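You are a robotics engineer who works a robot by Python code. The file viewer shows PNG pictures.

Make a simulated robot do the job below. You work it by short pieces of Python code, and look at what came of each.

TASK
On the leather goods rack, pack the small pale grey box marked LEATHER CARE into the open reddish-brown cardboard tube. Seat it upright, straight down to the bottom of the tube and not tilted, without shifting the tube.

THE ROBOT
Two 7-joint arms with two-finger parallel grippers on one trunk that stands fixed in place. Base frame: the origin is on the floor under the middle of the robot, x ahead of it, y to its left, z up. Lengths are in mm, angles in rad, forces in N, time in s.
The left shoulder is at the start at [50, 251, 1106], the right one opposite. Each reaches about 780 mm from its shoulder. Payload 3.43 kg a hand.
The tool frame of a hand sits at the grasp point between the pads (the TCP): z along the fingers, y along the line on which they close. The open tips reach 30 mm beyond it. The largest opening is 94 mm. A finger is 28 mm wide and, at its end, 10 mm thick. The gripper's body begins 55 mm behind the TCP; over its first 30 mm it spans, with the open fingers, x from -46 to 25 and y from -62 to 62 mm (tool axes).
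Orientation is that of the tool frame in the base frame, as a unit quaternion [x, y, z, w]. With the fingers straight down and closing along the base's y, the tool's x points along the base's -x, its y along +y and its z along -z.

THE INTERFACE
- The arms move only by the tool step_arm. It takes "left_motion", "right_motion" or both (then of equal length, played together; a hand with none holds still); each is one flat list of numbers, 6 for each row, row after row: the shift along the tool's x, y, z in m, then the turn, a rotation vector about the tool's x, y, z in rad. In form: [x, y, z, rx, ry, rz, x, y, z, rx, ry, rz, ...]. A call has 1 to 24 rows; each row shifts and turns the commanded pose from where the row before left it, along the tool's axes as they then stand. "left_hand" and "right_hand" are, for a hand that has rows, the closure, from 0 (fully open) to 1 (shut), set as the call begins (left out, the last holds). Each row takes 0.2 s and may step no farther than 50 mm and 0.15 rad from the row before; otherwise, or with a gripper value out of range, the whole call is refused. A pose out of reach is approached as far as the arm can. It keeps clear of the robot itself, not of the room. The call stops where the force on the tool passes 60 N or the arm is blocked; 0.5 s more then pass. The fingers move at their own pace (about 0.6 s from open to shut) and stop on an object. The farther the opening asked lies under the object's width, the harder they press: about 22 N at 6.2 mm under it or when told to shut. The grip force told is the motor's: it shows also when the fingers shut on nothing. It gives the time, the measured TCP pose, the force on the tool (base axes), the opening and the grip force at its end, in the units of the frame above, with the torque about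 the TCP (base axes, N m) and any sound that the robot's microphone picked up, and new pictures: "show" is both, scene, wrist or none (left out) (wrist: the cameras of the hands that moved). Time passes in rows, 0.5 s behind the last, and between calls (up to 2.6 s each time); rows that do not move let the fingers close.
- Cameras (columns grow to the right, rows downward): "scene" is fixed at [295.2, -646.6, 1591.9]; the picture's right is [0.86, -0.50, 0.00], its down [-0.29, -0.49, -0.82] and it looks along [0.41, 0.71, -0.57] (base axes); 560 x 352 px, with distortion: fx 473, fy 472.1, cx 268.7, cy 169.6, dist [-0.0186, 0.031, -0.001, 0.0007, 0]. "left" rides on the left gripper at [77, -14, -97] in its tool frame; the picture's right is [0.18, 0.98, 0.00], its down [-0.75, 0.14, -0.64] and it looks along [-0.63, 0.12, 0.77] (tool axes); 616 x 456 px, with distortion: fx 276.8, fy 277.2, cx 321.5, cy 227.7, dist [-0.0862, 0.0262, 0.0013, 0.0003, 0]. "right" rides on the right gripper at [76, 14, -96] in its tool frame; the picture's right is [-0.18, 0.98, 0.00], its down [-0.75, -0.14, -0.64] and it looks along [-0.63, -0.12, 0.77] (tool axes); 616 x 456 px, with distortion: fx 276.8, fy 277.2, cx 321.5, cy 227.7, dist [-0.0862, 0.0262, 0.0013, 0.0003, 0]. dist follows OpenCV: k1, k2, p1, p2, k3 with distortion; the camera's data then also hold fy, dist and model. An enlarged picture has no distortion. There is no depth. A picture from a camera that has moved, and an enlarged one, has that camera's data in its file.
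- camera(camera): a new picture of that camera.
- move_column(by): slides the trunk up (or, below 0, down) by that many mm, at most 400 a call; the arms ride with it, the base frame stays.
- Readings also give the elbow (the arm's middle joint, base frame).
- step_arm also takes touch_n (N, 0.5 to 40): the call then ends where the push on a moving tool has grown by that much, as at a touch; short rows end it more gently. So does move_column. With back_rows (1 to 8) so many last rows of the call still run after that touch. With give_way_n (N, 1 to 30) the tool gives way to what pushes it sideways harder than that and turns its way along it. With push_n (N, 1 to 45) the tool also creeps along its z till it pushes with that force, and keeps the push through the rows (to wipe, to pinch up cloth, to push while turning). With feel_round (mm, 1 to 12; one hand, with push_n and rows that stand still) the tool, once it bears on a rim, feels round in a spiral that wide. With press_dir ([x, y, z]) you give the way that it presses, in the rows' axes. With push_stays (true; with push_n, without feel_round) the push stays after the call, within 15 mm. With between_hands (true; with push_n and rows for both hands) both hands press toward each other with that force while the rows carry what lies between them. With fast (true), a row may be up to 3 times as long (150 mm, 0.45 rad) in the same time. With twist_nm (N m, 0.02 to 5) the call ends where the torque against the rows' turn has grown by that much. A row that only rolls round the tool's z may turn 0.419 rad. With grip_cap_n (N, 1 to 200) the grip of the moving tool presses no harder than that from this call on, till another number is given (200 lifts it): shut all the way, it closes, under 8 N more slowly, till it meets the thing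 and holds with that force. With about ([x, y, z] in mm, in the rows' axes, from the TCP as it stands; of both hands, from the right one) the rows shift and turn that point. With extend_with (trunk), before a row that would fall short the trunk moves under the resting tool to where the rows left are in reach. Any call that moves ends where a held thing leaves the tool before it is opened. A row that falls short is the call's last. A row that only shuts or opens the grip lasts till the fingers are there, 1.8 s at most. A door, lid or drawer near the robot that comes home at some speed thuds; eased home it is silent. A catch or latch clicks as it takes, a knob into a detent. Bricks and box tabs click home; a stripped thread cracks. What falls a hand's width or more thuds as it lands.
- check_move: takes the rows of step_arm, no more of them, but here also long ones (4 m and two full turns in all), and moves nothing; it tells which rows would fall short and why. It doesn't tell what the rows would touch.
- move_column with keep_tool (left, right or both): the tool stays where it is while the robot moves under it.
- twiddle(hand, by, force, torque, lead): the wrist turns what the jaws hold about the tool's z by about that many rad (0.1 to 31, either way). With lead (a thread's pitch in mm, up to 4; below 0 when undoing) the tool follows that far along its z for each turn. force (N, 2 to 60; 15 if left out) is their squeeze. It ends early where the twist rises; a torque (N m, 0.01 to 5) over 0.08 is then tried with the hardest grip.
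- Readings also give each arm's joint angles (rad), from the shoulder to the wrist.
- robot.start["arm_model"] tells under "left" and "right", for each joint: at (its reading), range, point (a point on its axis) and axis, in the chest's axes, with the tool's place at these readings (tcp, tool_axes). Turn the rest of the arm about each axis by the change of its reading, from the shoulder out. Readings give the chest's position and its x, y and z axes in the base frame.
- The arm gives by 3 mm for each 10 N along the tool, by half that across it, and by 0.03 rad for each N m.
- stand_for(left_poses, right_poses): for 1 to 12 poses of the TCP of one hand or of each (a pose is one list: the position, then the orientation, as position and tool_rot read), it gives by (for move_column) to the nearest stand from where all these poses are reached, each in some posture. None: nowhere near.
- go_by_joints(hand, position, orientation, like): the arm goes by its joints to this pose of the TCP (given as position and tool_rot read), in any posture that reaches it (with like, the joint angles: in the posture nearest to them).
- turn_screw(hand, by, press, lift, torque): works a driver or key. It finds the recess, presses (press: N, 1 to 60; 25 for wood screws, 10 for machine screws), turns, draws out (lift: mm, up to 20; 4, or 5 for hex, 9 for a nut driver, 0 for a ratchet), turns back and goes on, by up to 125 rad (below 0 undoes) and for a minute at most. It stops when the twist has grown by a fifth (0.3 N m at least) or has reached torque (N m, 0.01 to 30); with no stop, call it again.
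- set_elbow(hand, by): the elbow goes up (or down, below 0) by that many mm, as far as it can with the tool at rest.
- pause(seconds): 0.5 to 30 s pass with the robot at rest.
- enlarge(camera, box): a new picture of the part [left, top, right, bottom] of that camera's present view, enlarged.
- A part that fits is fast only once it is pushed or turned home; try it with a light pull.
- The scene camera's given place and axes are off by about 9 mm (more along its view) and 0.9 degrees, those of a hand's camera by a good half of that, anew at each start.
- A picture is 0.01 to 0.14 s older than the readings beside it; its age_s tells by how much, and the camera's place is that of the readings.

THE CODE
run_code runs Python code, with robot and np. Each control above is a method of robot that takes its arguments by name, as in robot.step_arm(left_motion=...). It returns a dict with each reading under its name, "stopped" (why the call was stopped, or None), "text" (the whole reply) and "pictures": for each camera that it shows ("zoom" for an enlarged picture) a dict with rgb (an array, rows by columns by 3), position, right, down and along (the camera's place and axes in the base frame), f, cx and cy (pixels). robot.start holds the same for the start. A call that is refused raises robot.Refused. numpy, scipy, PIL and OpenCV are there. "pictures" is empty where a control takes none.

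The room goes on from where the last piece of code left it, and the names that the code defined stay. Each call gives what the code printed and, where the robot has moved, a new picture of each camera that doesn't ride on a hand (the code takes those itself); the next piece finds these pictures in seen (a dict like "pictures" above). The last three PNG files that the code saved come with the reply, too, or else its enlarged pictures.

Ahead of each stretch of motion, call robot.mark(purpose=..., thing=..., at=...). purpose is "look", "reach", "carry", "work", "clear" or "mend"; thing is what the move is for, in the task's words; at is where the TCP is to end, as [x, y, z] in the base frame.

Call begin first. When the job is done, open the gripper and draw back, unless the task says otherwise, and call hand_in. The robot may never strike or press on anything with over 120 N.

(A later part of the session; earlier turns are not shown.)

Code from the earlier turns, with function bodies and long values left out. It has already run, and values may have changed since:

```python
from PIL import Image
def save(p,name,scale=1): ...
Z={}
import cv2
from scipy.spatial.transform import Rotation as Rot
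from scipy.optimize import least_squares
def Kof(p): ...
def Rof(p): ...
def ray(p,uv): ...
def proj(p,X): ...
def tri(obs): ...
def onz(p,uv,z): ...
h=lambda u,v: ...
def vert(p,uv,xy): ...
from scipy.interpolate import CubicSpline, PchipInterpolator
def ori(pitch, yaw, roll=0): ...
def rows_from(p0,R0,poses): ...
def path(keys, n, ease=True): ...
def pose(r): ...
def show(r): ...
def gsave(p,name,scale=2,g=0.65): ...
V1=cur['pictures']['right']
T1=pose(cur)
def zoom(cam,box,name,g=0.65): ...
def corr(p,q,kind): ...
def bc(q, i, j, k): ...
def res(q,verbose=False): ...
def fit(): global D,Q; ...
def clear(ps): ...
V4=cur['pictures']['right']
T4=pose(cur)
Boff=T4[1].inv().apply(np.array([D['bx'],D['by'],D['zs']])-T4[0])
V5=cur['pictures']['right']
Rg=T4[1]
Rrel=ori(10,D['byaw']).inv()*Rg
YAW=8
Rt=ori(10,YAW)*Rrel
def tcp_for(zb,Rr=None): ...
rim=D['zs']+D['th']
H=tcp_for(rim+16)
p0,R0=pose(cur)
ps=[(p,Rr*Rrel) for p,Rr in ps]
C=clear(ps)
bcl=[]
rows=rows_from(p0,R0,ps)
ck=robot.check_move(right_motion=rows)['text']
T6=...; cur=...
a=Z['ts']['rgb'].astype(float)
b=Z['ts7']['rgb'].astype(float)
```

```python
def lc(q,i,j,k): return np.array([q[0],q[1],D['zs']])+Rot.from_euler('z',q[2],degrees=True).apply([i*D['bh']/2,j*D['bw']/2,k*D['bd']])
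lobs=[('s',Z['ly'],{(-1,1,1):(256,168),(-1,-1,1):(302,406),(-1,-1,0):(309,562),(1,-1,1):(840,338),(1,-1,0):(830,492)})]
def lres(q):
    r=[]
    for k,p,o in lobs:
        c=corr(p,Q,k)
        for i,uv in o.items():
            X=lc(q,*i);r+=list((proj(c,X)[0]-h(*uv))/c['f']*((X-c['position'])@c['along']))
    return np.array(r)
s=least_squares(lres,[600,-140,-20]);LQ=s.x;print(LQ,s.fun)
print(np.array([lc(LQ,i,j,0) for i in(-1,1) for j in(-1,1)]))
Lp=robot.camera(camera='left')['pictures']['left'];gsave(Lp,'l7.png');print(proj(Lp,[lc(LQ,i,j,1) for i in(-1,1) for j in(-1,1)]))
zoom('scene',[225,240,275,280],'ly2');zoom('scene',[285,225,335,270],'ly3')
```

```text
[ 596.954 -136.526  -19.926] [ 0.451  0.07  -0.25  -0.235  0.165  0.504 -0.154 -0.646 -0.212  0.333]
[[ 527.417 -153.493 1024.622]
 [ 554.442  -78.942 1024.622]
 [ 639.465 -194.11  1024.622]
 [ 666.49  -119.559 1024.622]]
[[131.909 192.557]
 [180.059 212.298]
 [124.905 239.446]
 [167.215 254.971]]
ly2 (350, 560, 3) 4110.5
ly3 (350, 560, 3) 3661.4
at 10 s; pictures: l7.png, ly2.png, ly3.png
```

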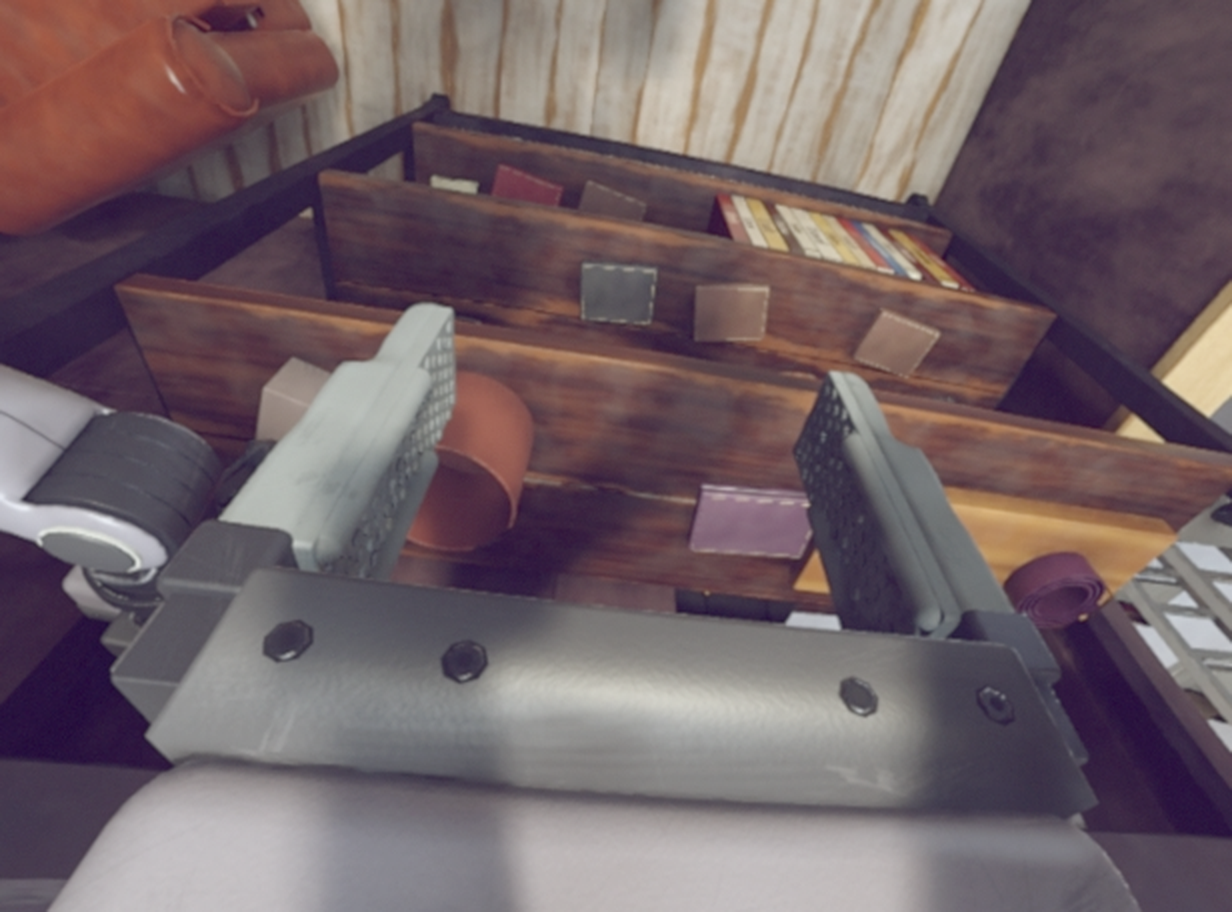

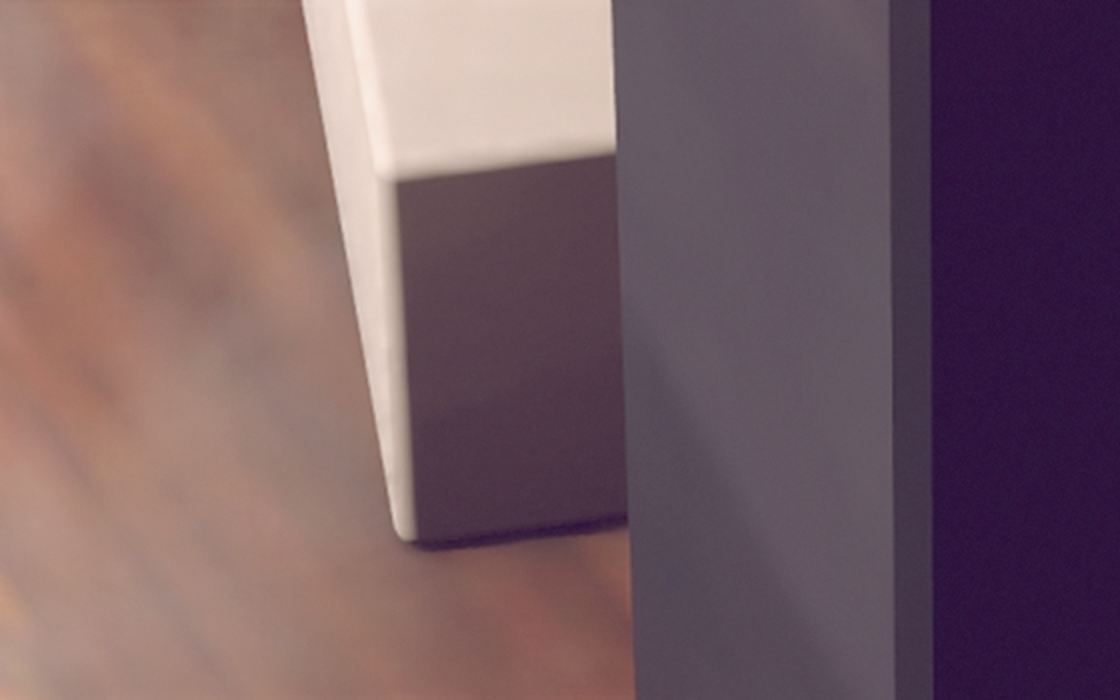

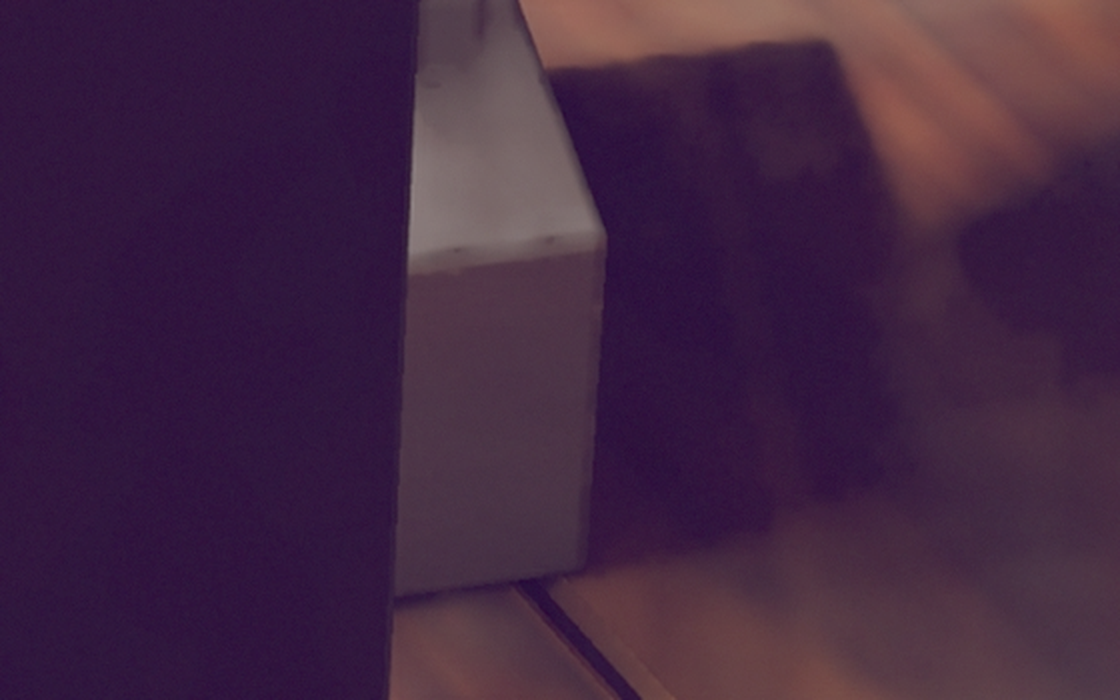

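```python
zoom('right',[250,140,400,300],'fc');zoom('left',[100,140,260,300],'fl1');zoom('left',[380,170,540,330],'fl2',0.5)
```

```text
fc (456, 616, 3) 778.3
fl1 (456, 616, 3) 747.1
fl2 (456, 616, 3) 748.7
at 10 s; pictures: fc.png, fl1.png, fl2.png
```

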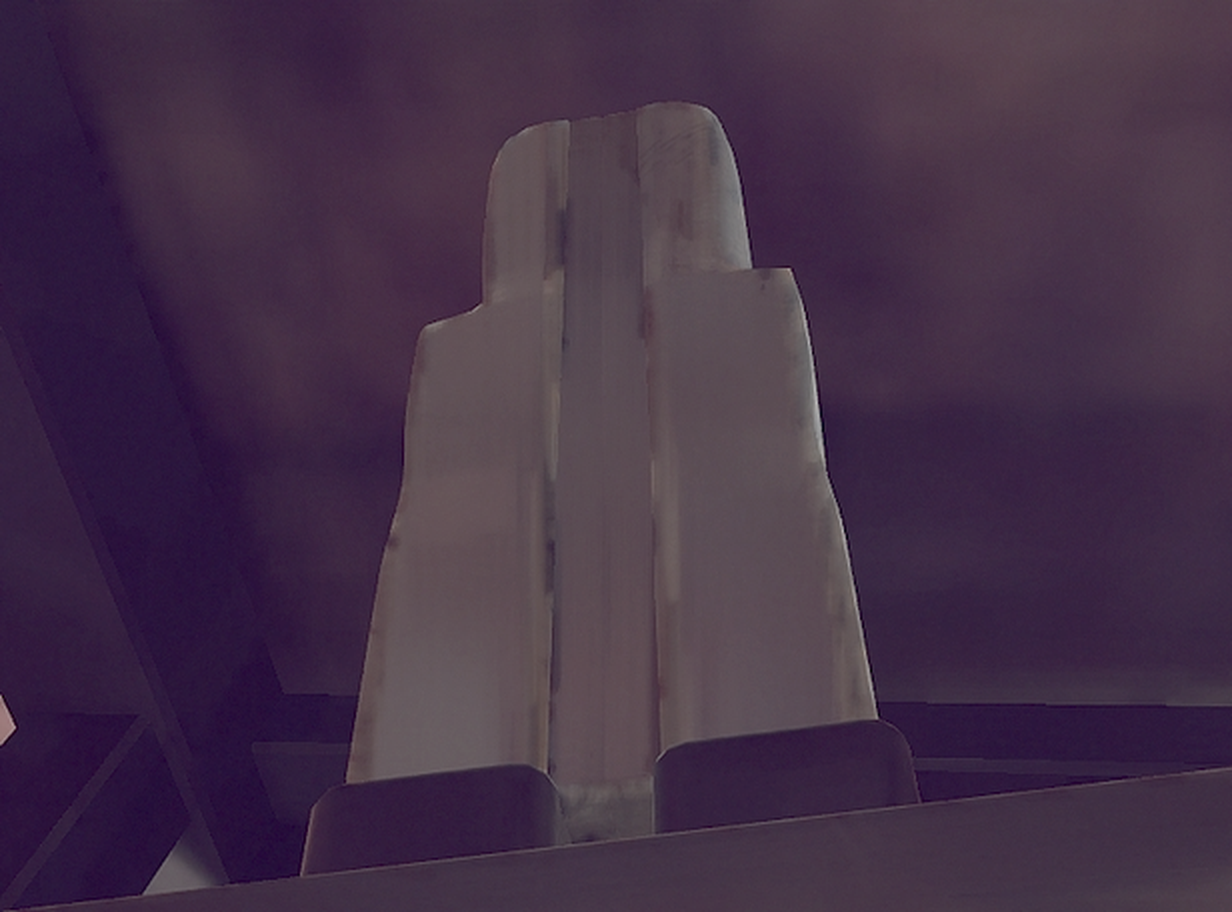

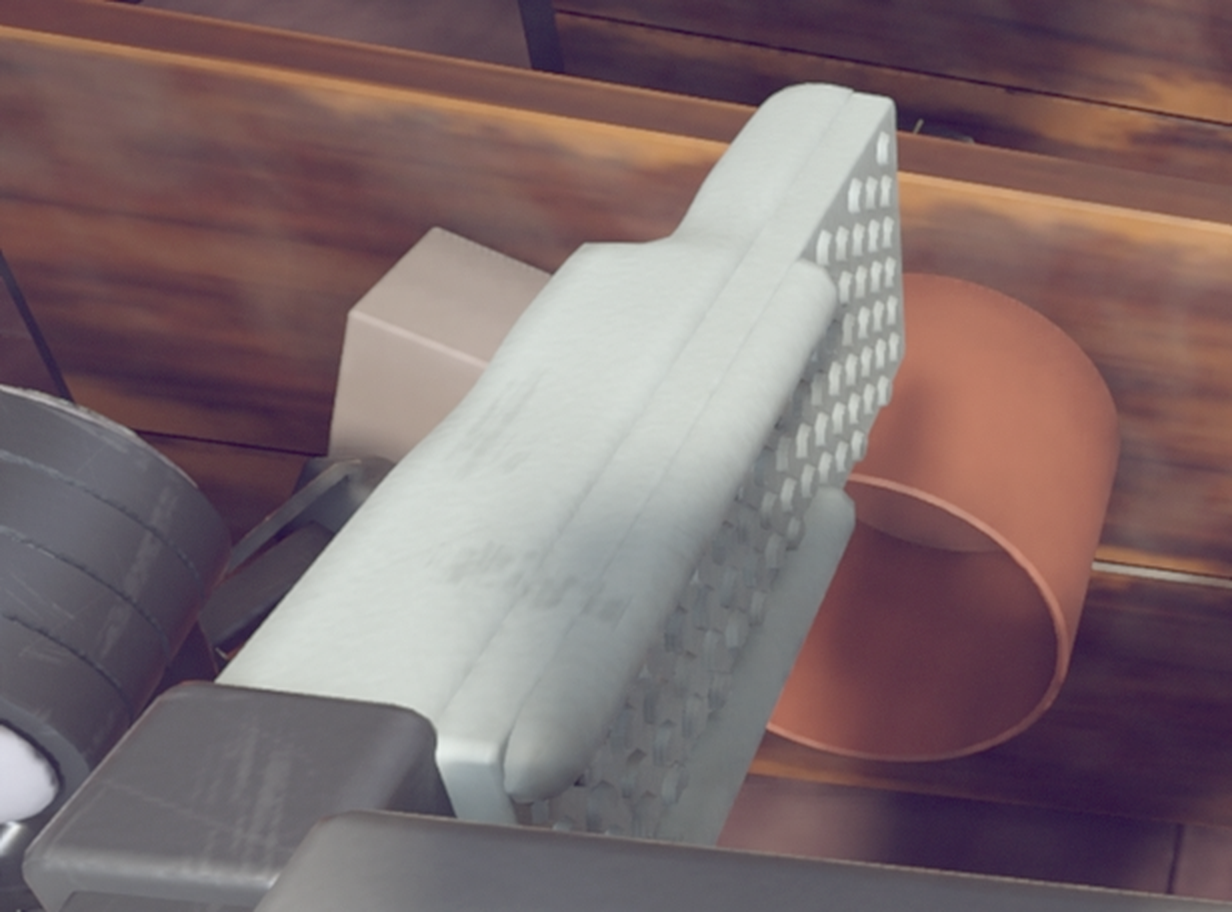

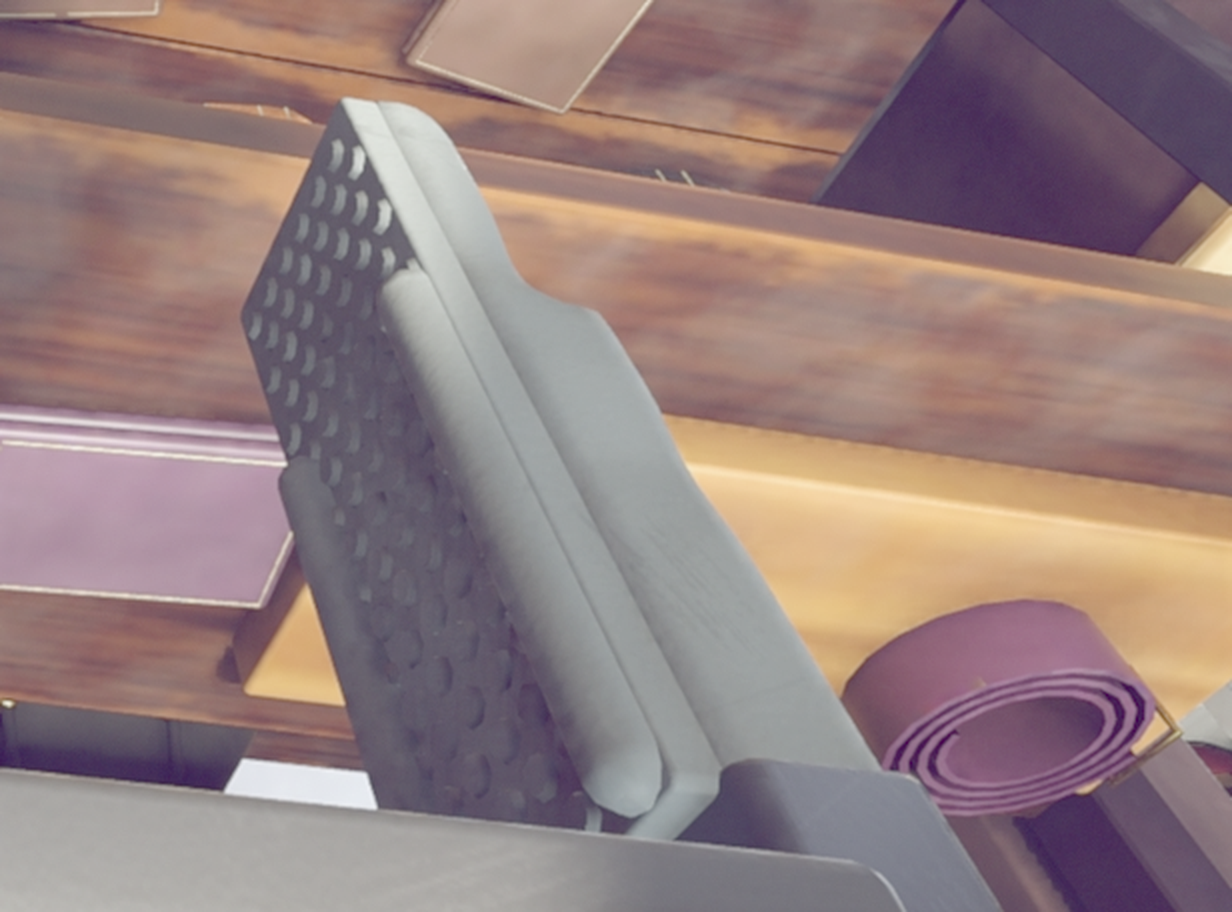

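```python
def crop(p,b,s,g=0.5):
    a=(p['rgb'][b[1]:b[3],b[0]:b[2]]/255.)**g; a=(a-a.min())/(a.max()-a.min())*255
    return np.array(Image.fromarray(a.astype(np.uint8)).resize(((b[2]-b[0])*s,(b[3]-b[1])*s),Image.BICUBIC))
Image.fromarray(np.vstack([np.hstack([crop(V,[150,170,270,310],4),crop(V,[400,135,520,275],4)]) for V in (V1,V4)])).save('c1.png')
Image.fromarray(np.clip(abs(V4['rgb'].astype(float)-V5['rgb'])*6,0,255).astype(np.uint8)).resize((1232,912)).save('c2.png')
```

```text
at 10 s; pictures: c1.png, c2.png
```

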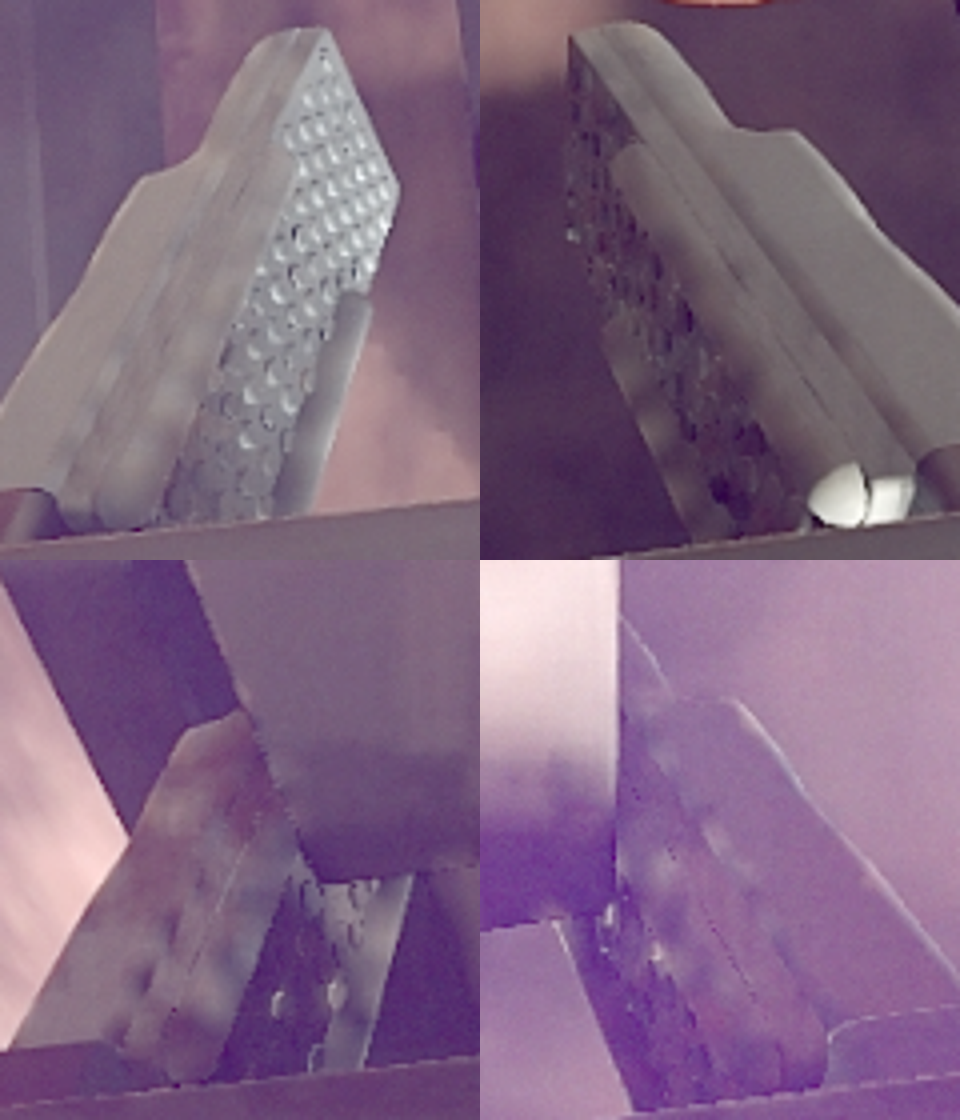

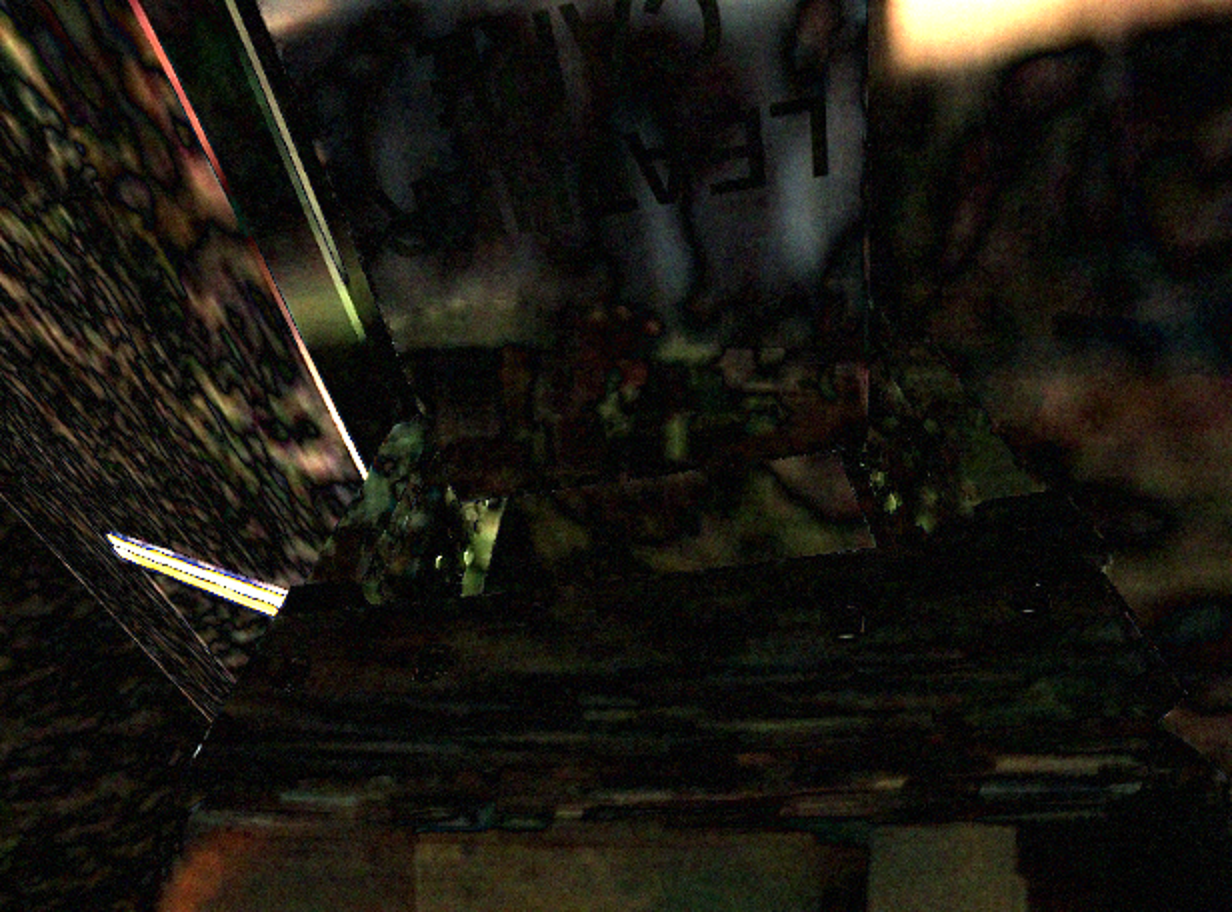

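```python
F=Z['fl1']
def circ_err(c,uv,z,rr):
    X=onz(c,h(*uv),z); v=X[:2]-[D['tx'],D['ty']]; n=np.r_[v/np.linalg.norm(v),0]; t=np.cross([0,0,1],n); dd=ray(c,h(*uv))[1]; m=np.cross(t,dd); m/=np.linalg.norm(m)
    return (np.linalg.norm(v)-rr)*abs(m@n)
TL=(np.array(cur['left_position']),Rot.from_quat(cur['left_tool_rot']))
def perr(c,X,uv): return (proj(c,X)[0]-h(*uv))/c['f']*((X-c['position'])@c['along'])
def r2(q):
    c=corr(F,q,'s');c2=corr(Z['fl2'],q,'s');r=list(q[:3]/4)+list(q[3:6]/.4)
    rm=(D['ro']+D['ri'])/2
    r+=[circ_err(c,uv,rim,rm)/.5 for uv in [(860,479),(930,497),(1000,541),(1050,597),(1064,650),(1045,712),(990,747),(920,758),(840,750),(780,729)]]
    r+=[circ_err(c,uv,D['zs'],D['ro'])/.7 for uv in [(920,274),(1000,293),(1070,340),(1108,390)]]
    r+=[circ_err(c,uv,D['zs']+q[6],D['ri'])/.7 for uv in [(862,514),(900,537),(950,549),(995,551)]]
    r+=list(perr(c,lc(LQ,-1,-1,0),(436,225))/.7)+list(perr(c,lc(LQ,-1,-1,1),(347,311))/.7)
    for cc,i,uv in [(c,(14,-46.8,30),(896,98)),(c,(-14,-46.8,30),(905,355)),(c2,(14,46.8,30),(342,98)),(c2,(-14,46.8,30),(241,317))]:
        r+=list(perr(cc,TL[0]+TL[1].apply(i),uv))
    return np.array(r)
s=least_squares(r2,[0,0,0,0,0,0,3]);print(s.x,s.fun.round(1));QL=s.x
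def ony(c,T,uv,y):
    o,d=ray(c,h(*uv));o=T[1].inv().apply(o-T[0]);d=T[1].inv().apply(d);return o+d*(y-o[1])/d[1]
def onx(c,T,uv,x):
    o,d=ray(c,h(*uv));o=T[1].inv().apply(o-T[0]);d=T[1].inv().apply(d);return o+d*(x-o[0])/d[0]
c2=corr(Z['fl2'],QL,'s')
for n,uv in [('tip lo',(342,98)),('tip hi',(241,317)),('rib lo end',(414,262)),('rib hi end',(300,457)),('rib base',(655,800)),('pad base',(672,795))]: print(n,ony(c2,TL,uv,47.3))
for n,uv in [('step in',(525,285)),('step out',(597,312)),('out',(690,470)),('out2',(872,770)),('blk',(915,778))]: print(n,onx(c2,TL,uv,14))
c=corr(Z['f1'],Q,'s')
for n,uv,y in [('rib end',(642,182),46),('step',(640,590),-61),('step',(735,480),-61),('slide',(325,447),-62),('slide',(418,300),-62),('rail',(229,410),-47),('rail',(403,213),-47),('rail',(494,263),-47)]: print(n,ony(c,T1,uv,y))
c=corr(Z['ts7'],Q,'s')
for uv in [(545,454),(634,401),(492,418),(460,335),(430,370)]: print('cam',ony(c,T6,uv,0),ony(c,T6,uv,15))
```

```text
[ 1.485 -3.266  3.132 -0.148 -0.317  0.046  2.201] [ 0.4 -0.8  0.8 -0.4 -0.8  0.1  0.2  1.2 -0.4  0.3 -0.3  2.   0.9 -0.8
 -0.9 -1.3 -0.3 -0.6 -1.6 -1.3 -1.8  0.5  0.4  0.9  0.2  0.4  1.2  0.3
  0.6 -0.3  0.8  0.2 -0.  -0.6 -0.4  0.2]
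tip lo [13.157 47.3   30.461]
tip hi [-13.963  47.3    30.342]
rib lo end [12.348 47.3    6.102]
rib hi end [-11.761  47.3     7.285]
rib base [ 11.075  47.3   -43.1  ]
pad base [ 12.467  47.3   -43.652]
step in [14.    55.002  2.784]
step out [14.    60.312  0.549]
out [ 14.     60.041 -17.085]
out2 [ 14.     60.038 -41.452]
blk [ 14.     62.677 -41.662]
rib end [-11.517  46.      4.382]
step [ 14.28  -61.      1.828]
step [-13.624 -61.      1.538]
slide [ 14.486 -62.    -64.038]
slide [-17.419 -62.    -68.284]
rail [ 24.107 -47.    -74.792]
rail [-23.174 -47.    -73.386]
rail [-22.805 -47.    -54.756]
cam [  96.381    0.    -116.051] [ 107.853   15.    -111.532]
cam [ 84.555   0.    -99.302] [ 95.712  15.    -94.337]
cam [  86.826    0.    -127.624] [  98.043   15.    -123.413]
cam [  66.64     0.    -135.793] [  77.32    15.    -131.799]
cam [  74.545    0.    -140.93 ] [  85.435   15.    -137.072]
at 10 s; pictures: none, as the robot has not moved
```

```python
def boxpts(lo,hi,st=5):
    g=[np.linspace(a,b,max(2,int((b-a)/st)+1)) for a,b in zip(lo,hi)]
    X=np.stack(np.meshgrid(*g,indexing='ij'),-1).reshape(-1,3)
    return X[((X==lo)|(X==hi)).any(1)]
def cylpts(r,z0,z1):
    a=np.linspace(0,2*np.pi,36,endpoint=False);return np.array([[r*np.cos(t),r*np.sin(t),z] for z in np.linspace(z0,z1,8) for t in a])
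def handpts(w):
    f=np.vstack([boxpts([-14,w/2,2],[14,w/2+10,30],3),boxpts([-14.5,w/2,-42],[14.5,w/2+14,2],3),boxpts([-17,w/2,-68],[17,w/2+15.5,-42],3)])
    u=np.random.RandomState(0).randn(400,3);u/=np.linalg.norm(u,axis=1)[:,None]
    return np.vstack([f,f*[1,-1,1],boxpts([-26,-52,-108],[26,52,-55]),boxpts([-50,-22,-105],[-25,22,-60]),cylpts(46,-165,-108),u*56+[0,0,-190],boxpts([60,-8,-142],[104,38,-88])])
PHI=20;A_,B_=-4.5,0.
def held_pts():
    X=boxpts([0,-D['bw']/2,-D['bh']],[D['bd'],D['bw']/2,0],4)-[A_,0,B_]; return ori(PHI,0).inv().apply(X)
def sdbox(X,lo,hi):
    q=np.maximum(np.array(lo)-X,X-np.array(hi));return (np.linalg.norm(np.maximum(q,0),axis=1)+np.minimum(q.max(1),0)).min()
def sdtube(X):
    r=np.hypot(X[:,0]-D['tx'],X[:,1]-D['ty']);return sdbox(np.c_[r,X[:,2]],[D['ri'],D['zs']],[D['ro'],rim])
def env(X): return [sdtube(X),sdbox(X,[478,-290,995],[790,800,D['zs']]),sdbox(X,[478,-290,1360],[790,800,1400]),sdbox(X,[475,-330,0],[525,-283,1460])]
def chk(ps,w,held=None):
    Hp=handpts(w);o=[]
    for p,Rr in ps:
        X=p+Rr.apply(Hp);e=env(X)
        if held is not None: e+=env(p+Rr.apply(held))[:2]
        else:
            Y=Rot.from_euler('z',-LQ[2],degrees=True).apply(X-[LQ[0],LQ[1],D['zs']]);e.append(sdbox(Y,[-D['bh']/2,-D['bw']/2,0],[D['bh']/2,D['bw']/2,D['bd']]))
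        o.append([*p,*e])
    return np.array(o)
def path6(keys,n,e=0.6):
    K=np.array(keys,float); w=np.array([1,1,1,3,3,3])
    s=np.r_[0,np.cumsum(np.linalg.norm(np.diff(K,axis=0)*w,axis=1))]; s/=s[-1]
    t=np.arange(1,n+1)/n; t=(1-e)*t+e*(3*t**2-2*t**3)
    return [(v[:3],ori(*v[3:])) for v in PchipInterpolator(s,K,axis=0)(t)]
def maxstep(rows):
    r=np.array(rows).reshape(-1,6);return np.linalg.norm(r[:,:3],axis=1).max()*1000,np.linalg.norm(r[:,3:],axis=1).max()
def grasp2():
    u=np.array([np.cos(np.radians(LQ[2])),np.sin(np.radians(LQ[2])),0]);n=np.cross([0,0,1],u)
    return np.array([LQ[0],LQ[1],D['zs']+D['bd']-A_])-(D['bh']/2+B_)*u-2.0*n,u,n
G2,u,n=grasp2();pre2=G2-14*u-4*n+[0,0,34]
p0,R0=pose(cur)
psA=path6([[*p0,10,-13,0],[555,-140,1190,38,-16,85],[*pre2,68,LQ[2],180]],24,0.15)
print('x y z | tube shelf top post box');print(chk(psA,90).round(0));rowsA=rows_from(p0,R0,psA);print(maxstep(rowsA))
psB=path6([[*pre2,68,LQ[2],180],[*G2,70,LQ[2],180]],5);print(chk(psB,90).round(1))
print(robot.check_move(right_motion=rowsA)['text'])
print(robot.check_move(right_motion=rows_from(p0,R0,psA[3::4]+psB))['text'])
```

```text
x y z | tube shelf top post box
[[ 635. -147. 1222.   31.  114.   45.   96.   66.]
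 [ 626. -147. 1221.   33.  118.   42.   93.   72.]
 [ 616. -146. 1219.   40.  123.   39.   92.   81.]
 [ 608. -146. 1216.   48.  129.   39.   91.   92.]
 [ 599. -145. 1214.   55.  137.   37.   92.   90.]
 [ 590. -145. 1211.   60.  131.   36.   96.   82.]
 [ 582. -144. 1207.   66.  124.   36.   99.   75.]
 [ 575. -143. 1204.   74.  118.   35.  100.   69.]
 [ 568. -142. 1200.   83.  112.   34.  101.   63.]
 [ 562. -141. 1196.   85.  108.   33.  104.   59.]
 [ 557. -140. 1192.   78.  104.   31.  107.   55.]
 [ 553. -139. 1188.   70.  101.   29.  105.   53.]
 [ 549. -138. 1183.   62.   97.   26.  104.   48.]
 [ 546. -137. 1178.   54.   92.   24.  105.   43.]
 [ 542. -135. 1172.   47.   87.   22.  107.   41.]
 [ 539. -134. 1166.   41.   84.   20.  104.   39.]
 [ 536. -132. 1160.   35.   80.   18.   99.   38.]
 [ 533. -130. 1153.   29.   77.   16.   96.   37.]
 [ 531. -128. 1147.   25.   73.   15.   96.   35.]
 [ 529. -126. 1140.   20.   70.   14.   97.   31.]
 [ 528. -124. 1133.   15.   66.   14.  100.   27.]
 [ 527. -121. 1126.   12.   63.   18.  102.   22.]
 [ 526. -119. 1119.   11.   59.   18.  103.   17.]
 [ 526. -117. 1112.   10.   54.   19.  106.   11.]]
(np.float64(9.287408085125335), np.float64(0.15135338486444325))
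[[ 527.8 -117.2 1107.2    9.8   49.5   22.6  105.5    5.7]
 [ 531.1 -117.5 1099.4    8.9   41.8   28.4  105.2    0.8]
 [ 534.9 -117.7 1090.7    7.8   33.    36.4  105.     1.9]
 [ 538.2 -118.  1082.9    5.5   25.3   43.5  104.9    2.8]
 [ 540.2 -118.1 1078.1    4.9   20.4   48.   104.9    3.4]]
every row is in reach
every row is in reach
at 10 s; pictures: scene
```

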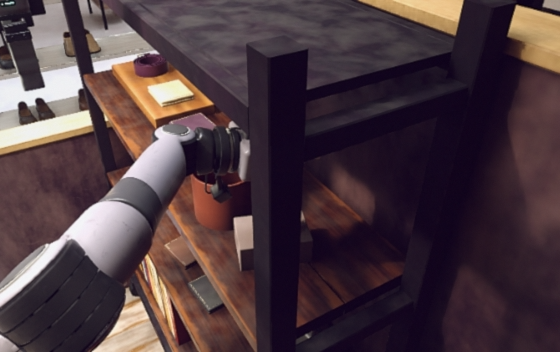

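```python
zoom('left',[122,170,182,215],'seam',1.0)
pre2=G2-24*u-2*n+[0,0,28]
psA=path6([[*p0,10,-13,0],[550,-140,1185,37,-16,85],[*pre2,66,LQ[2],180]],24,0.1)
print(chk(psA,90).min(0).round(0));rowsA=rows_from(p0,R0,psA);print(maxstep(rowsA))
psB=path6([[*pre2,66,LQ[2],180],[*G2,70,LQ[2],180]],5);print(chk(psB,90).round(1))
up=G2-22*n+[0,0,20]
Hd=held_pts()
psC=path6([[*G2,70,LQ[2],180],[*up,68,LQ[2],180]],4);print(chk(psC,79,Hd).round(0))
YAW=6
H2=np.array([D['tx'],D['ty'],rim+15+D['bh']+B_])+Rot.from_euler('z',YAW,degrees=True).apply([A_-D['bd']/2,0,0])
psD=path6([[*up,68,LQ[2],180],[545,-185,1130,54,-18,125],[555,-192,1165,38,-14,65],[555,-160,1215,23,-6,10],[552,-105,1258,20,0,0],[*H2,20,YAW,0]],36,0.2)
print(chk(psD,79,Hd).round(0));print(maxstep(rows_from(*psC[-1],psD)))
print(robot.check_move(right_motion=rows_from(p0,R0,psA[3::4]+psB[-1:]+psC[-1:]+psD[2::3]))['text'])
```

```text
seam (456, 616, 3) 2573.6
[ 517. -147. 1106.    8.   48.   29.   91.   10.]
(np.float64(9.987208264506766), np.float64(0.14753624379461364))
[[ 520.3 -112.7 1102.1    8.1   44.3   33.9  110.     4.6]
 [ 525.6 -114.1 1095.7    7.6   38.    35.8  108.6    2.1]
 [ 531.6 -115.8 1088.4    7.1   30.8   39.6  106.9    2.6]
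 [ 536.9 -117.2 1082.     5.2   24.4   44.8  105.6    3.1]
 [ 540.2 -118.1 1078.1    4.9   20.4   48.   104.9    3.4]]
[[ 539. -122. 1082.   15.   24.   45.  106.   30.    4.]
 [ 536. -128. 1088.   22.   30.   39.  100.   37.   10.]
 [ 534. -135. 1094.   30.   37.   34.   93.   44.   16.]
 [ 533. -139. 1098.   34.   40.   31.   89.   48.   20.]]
[[ 534. -145. 1101.   39.   42.   30.   83.   53.   22.]
 [ 535. -151. 1104.   43.   43.   29.   79.   59.   23.]
 [ 537. -157. 1107.   48.   44.   28.   73.   63.   25.]
 [ 538. -163. 1110.   53.   45.   28.   66.   66.   27.]
 [ 539. -169. 1114.   59.   46.   28.   60.   68.   29.]
 [ 541. -174. 1117.   65.   47.   29.   56.   67.   31.]
 [ 542. -178. 1121.   71.   48.   30.   54.   65.   33.]
 [ 543. -182. 1125.   77.   50.   29.   53.   60.   35.]
 [ 544. -184. 1128.   83.   52.   29.   52.   52.   38.]
 [ 546. -186. 1132.   88.   54.   31.   53.   44.   41.]
 [ 547. -187. 1136.   93.   56.   32.   55.   37.   42.]
 [ 549. -188. 1140.   99.   59.   34.   53.   31.   40.]
 [ 550. -189. 1143.   96.   62.   36.   52.   28.   37.]
 [ 552. -190. 1147.   91.   66.   38.   52.   27.   34.]
 [ 553. -191. 1151.   87.   70.   40.   52.   29.   31.]
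 [ 554. -192. 1155.   84.   73.   42.   54.   34.   28.]
 [ 555. -192. 1160.   84.   77.   45.   51.   37.   26.]
 [ 555. -192. 1165.   86.   82.   48.   49.   35.   25.]
 [ 555. -191. 1170.   88.   87.   51.   49.   31.   24.]
 [ 555. -190. 1175.   88.   94.   54.   51.   29.   24.]
 [ 555. -187. 1180.   87.  102.   57.   51.   29.   26.]
 [ 555. -184. 1185.   90.  111.   60.   51.   32.   29.]
 [ 555. -179. 1191.   94.  121.   63.   53.   36.   35.]
 [ 555. -174. 1198.   96.  129.   65.   57.   40.   42.]
 [ 555. -168. 1205.   93.  131.   62.   62.   43.   50.]
 [ 555. -162. 1212.   92.  134.   57.   68.   45.   60.]
 [ 555. -154. 1222.   93.  141.   50.   75.   44.   72.]
 [ 554. -141. 1237.   98.  153.   37.   88.   37.   89.]
 [ 553. -125. 1250.  105.  165.   26.  104.   26.  105.]
 [ 552. -108. 1258.  110.  171.   21.  120.   17.  114.]
 [ 551.  -92. 1258.  110.  172.   20.  135.   14.  114.]
 [ 551.  -74. 1258.  112.  172.   20.  151.   15.  115.]
 [ 550.  -57. 1259.  112.  172.   20.  167.   15.  115.]
 [ 549.  -38. 1259.  111.  173.   20.  185.   15.  115.]
 [ 549.  -20. 1259.  111.  173.   20.  202.   15.  115.]
 [ 548.   -1. 1259.  110.  173.   20.  220.   18.  115.]]
(np.float64(21.32511107890795), np.float64(0.14791456889150545))
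every row is in reach
at 10 s; pictures: scene, seam.png
```

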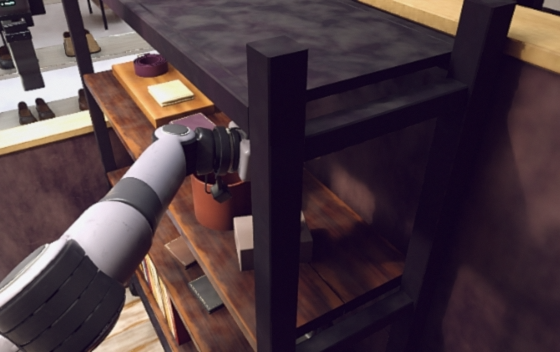

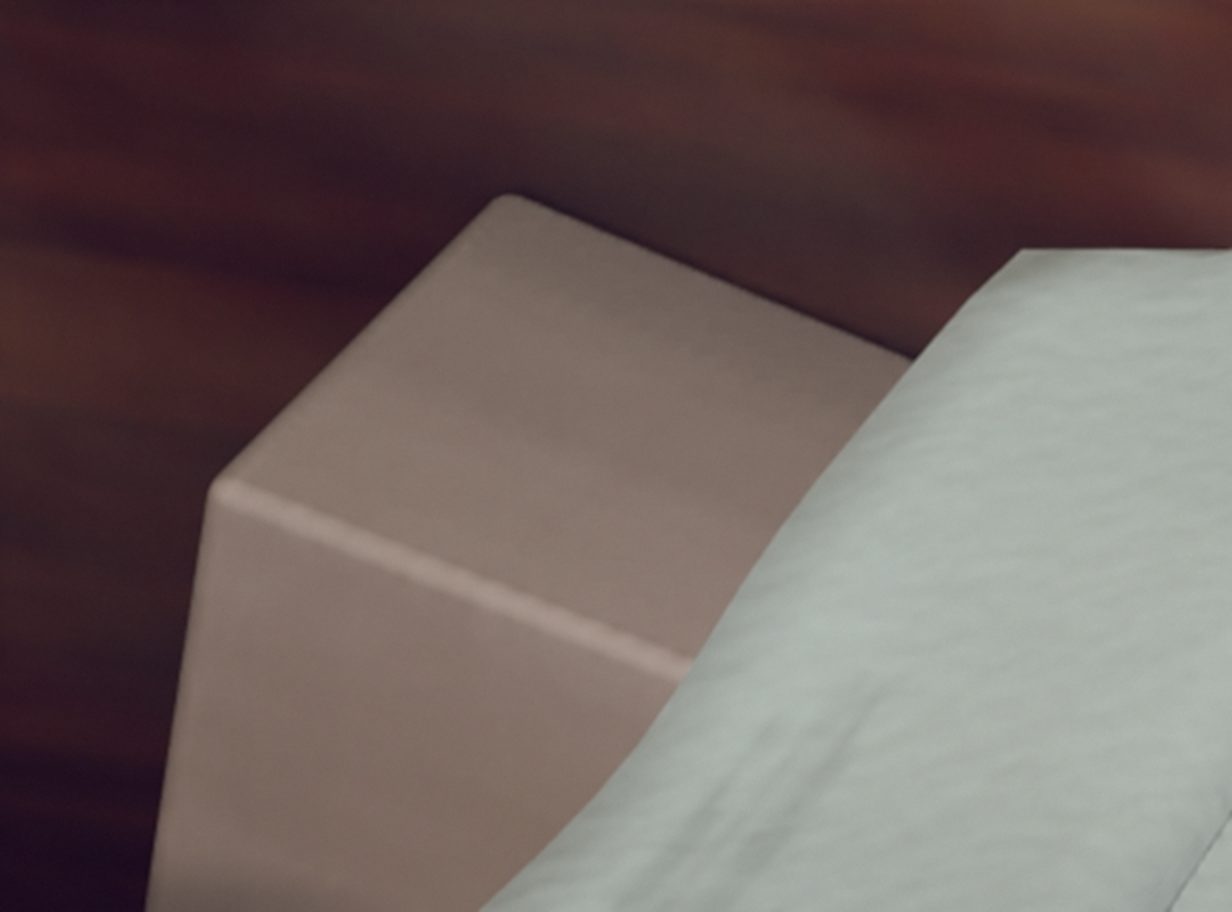

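```python
robot.mark(purpose='mend',thing='pale grey box marked LEATHER CARE',at=[float(v) for v in G2])
cur=robot.step_arm(right_motion=rowsA,right_hand=0.043,show='both')
show(cur);print(pre2)
V8=cur['pictures']['right'];T8=pose(cur)
gsave(V8,'v8.png');zoom('scene',[170,160,330,290],'s8')
c=corr(V8,Q,'h');print(proj(c,[lc(LQ,i,j,1) for i in(-1,1) for j in(-1,1)])*2+.5)
```

```text
stopped None
clock 15.6
right_position [514.8, -112.7, 1107.1]
right_tool_rot [0.964, -0.169, 0.204, 0.035]
right_ft_force [0.0, -0.3, 0.3]
right_ft_torque [-0.01, 0.04, -0.01]
right_grip_width 90.0
right_grasp_force 0.1
right_joint angles [1.955, 0.356, -1.527, 1.473, -1.644, 1.733, 1.431]
right_elbow [315.3, -334.8, 1215.7]
chest position [0.0, 1.3, 1104.9]
[ 517.003 -111.798 1106.051]
s8 (350, 560, 3) 1267.4
[[ 778.099  292.354]
 [ 487.811  343.306]
 [ 712.138 -271.099]
 [ 372.358 -161.863]]
at 16 s; pictures: scene, v8.png, s8.png
```

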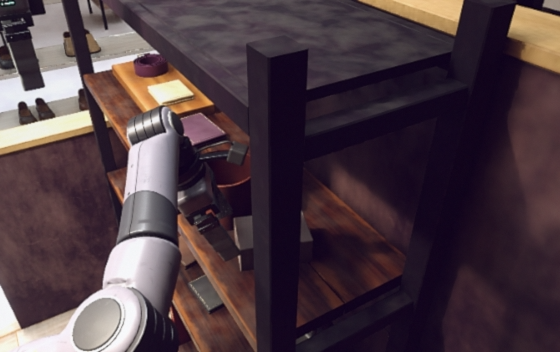

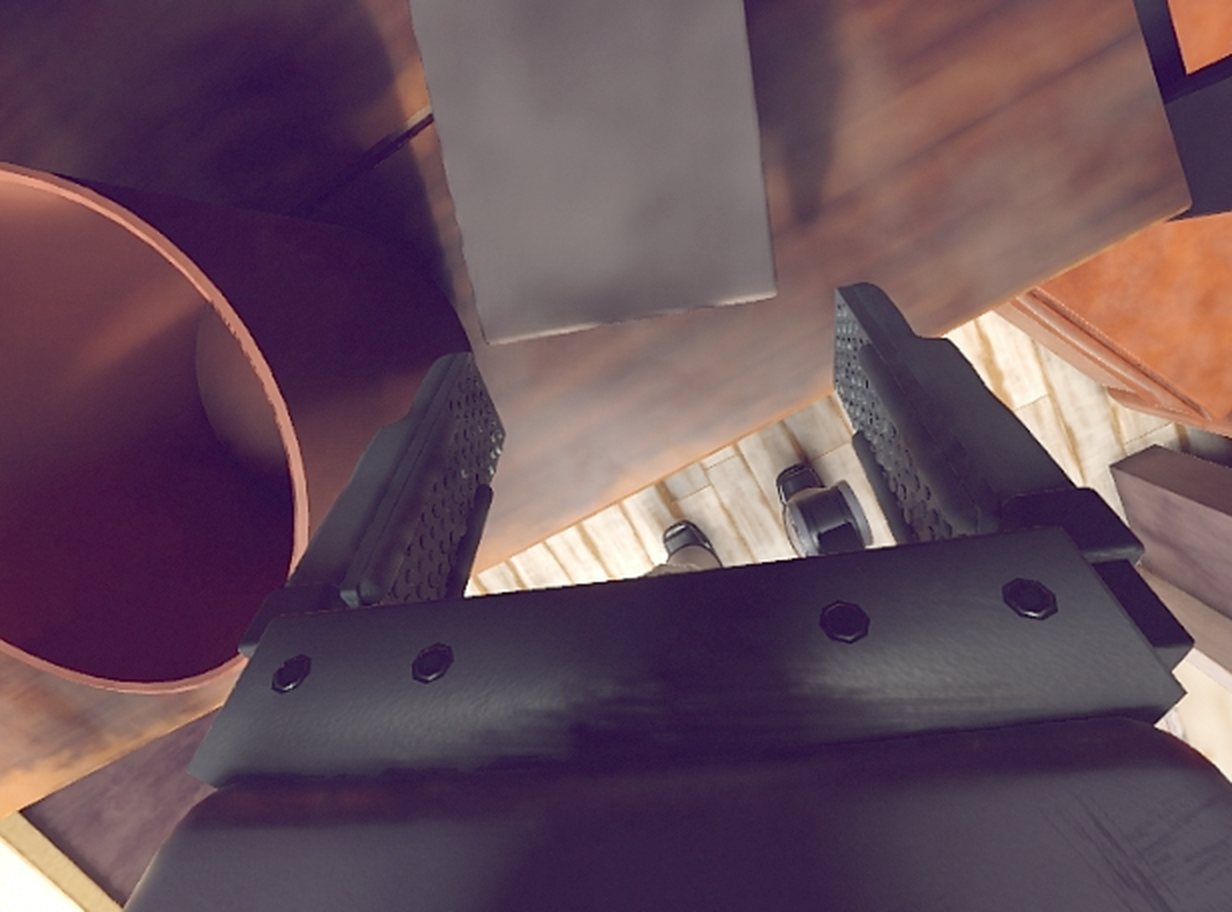

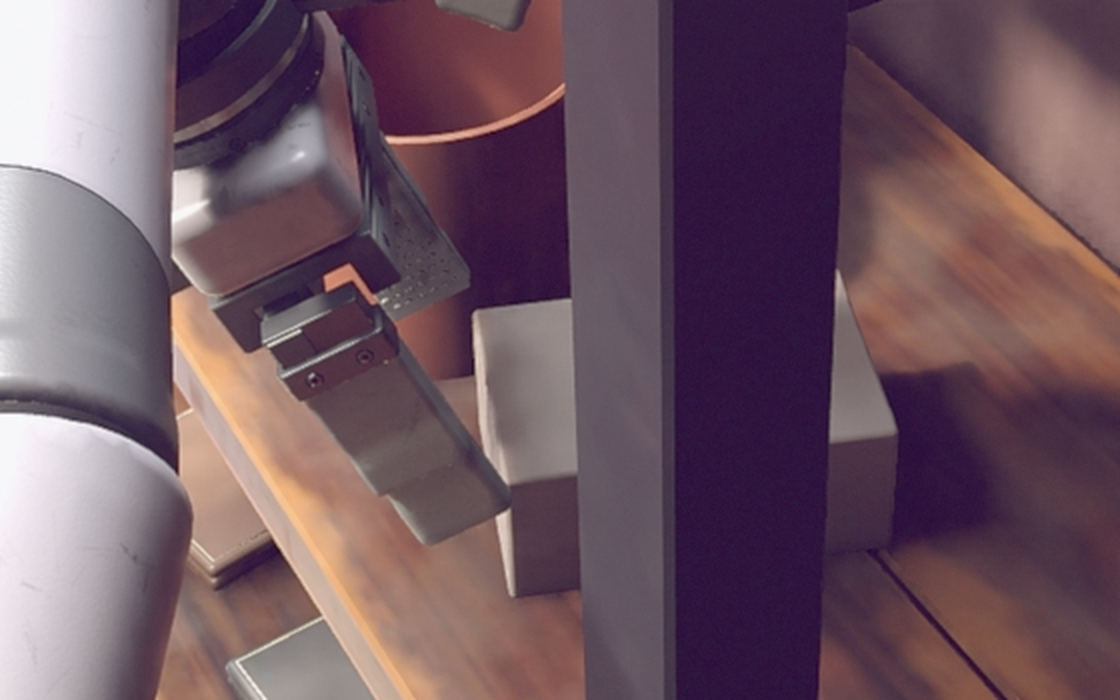

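```python
r=robot.camera(camera='right');print(r.keys());V8b=r['pictures']['right'];print(V8b['position'],V8['position'],abs(V8b['rgb'].astype(float)-V8['rgb']).mean())
zoom('right',[0,70,260,360],'t8',0.55);zoom('right',[195,0,410,190],'b8')
for nm in ['b8']:
    c=corr(Z[nm],Q,'h');print(proj(c,[lc(LQ,-1,j,1) for j in(-1,1)])*2+.5)
def overlay(p,kind,name,extra=[],g=0.55,fl=3):
    c=corr(p,Q,kind);a=((p['rgb']/255.)**g*255).astype(np.uint8);a=cv2.resize(a,None,fx=2,fy=2,interpolation=cv2.INTER_CUBIC)
    t=np.linspace(0,2*np.pi,60)
    pts=[np.c_[D['tx']+rr*np.cos(t),D['ty']+rr*np.sin(t),0*t+z] for rr,z in [(D['ri'],rim),(D['ro'],rim),(D['ri'],D['zs']+fl)]]+list(extra)
    for X,col in zip(pts,[(0,255,0),(0,255,0),(0,200,255)]+[(255,255,0)]*9):
        X=np.array(X);X=X[(X-c['position'])@c['along']>20]
        if len(X):
            for uv in proj(c,X)*2+.5:
                if abs(uv).max()<3000: cv2.circle(a,tuple(int(round(v)) for v in uv),1,col,-1)
    Image.fromarray(a).save(name)
overlay(Z['t8'],'h','o8.png')
```

```text
dict_keys(['stopped', 'text', 'taken', 'pictures'])
[ 538.5 -136.8 1225.4] [ 538.5 -136.8 1225.4] 1.558210156071998
t8 (456, 616, 3) 404.8
b8 (456, 616, 3) 614.3
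[[1010.285  711.46 ]
 [ 358.32   826.428]]
at 16 s; pictures: t8.png, b8.png, o8.png
```

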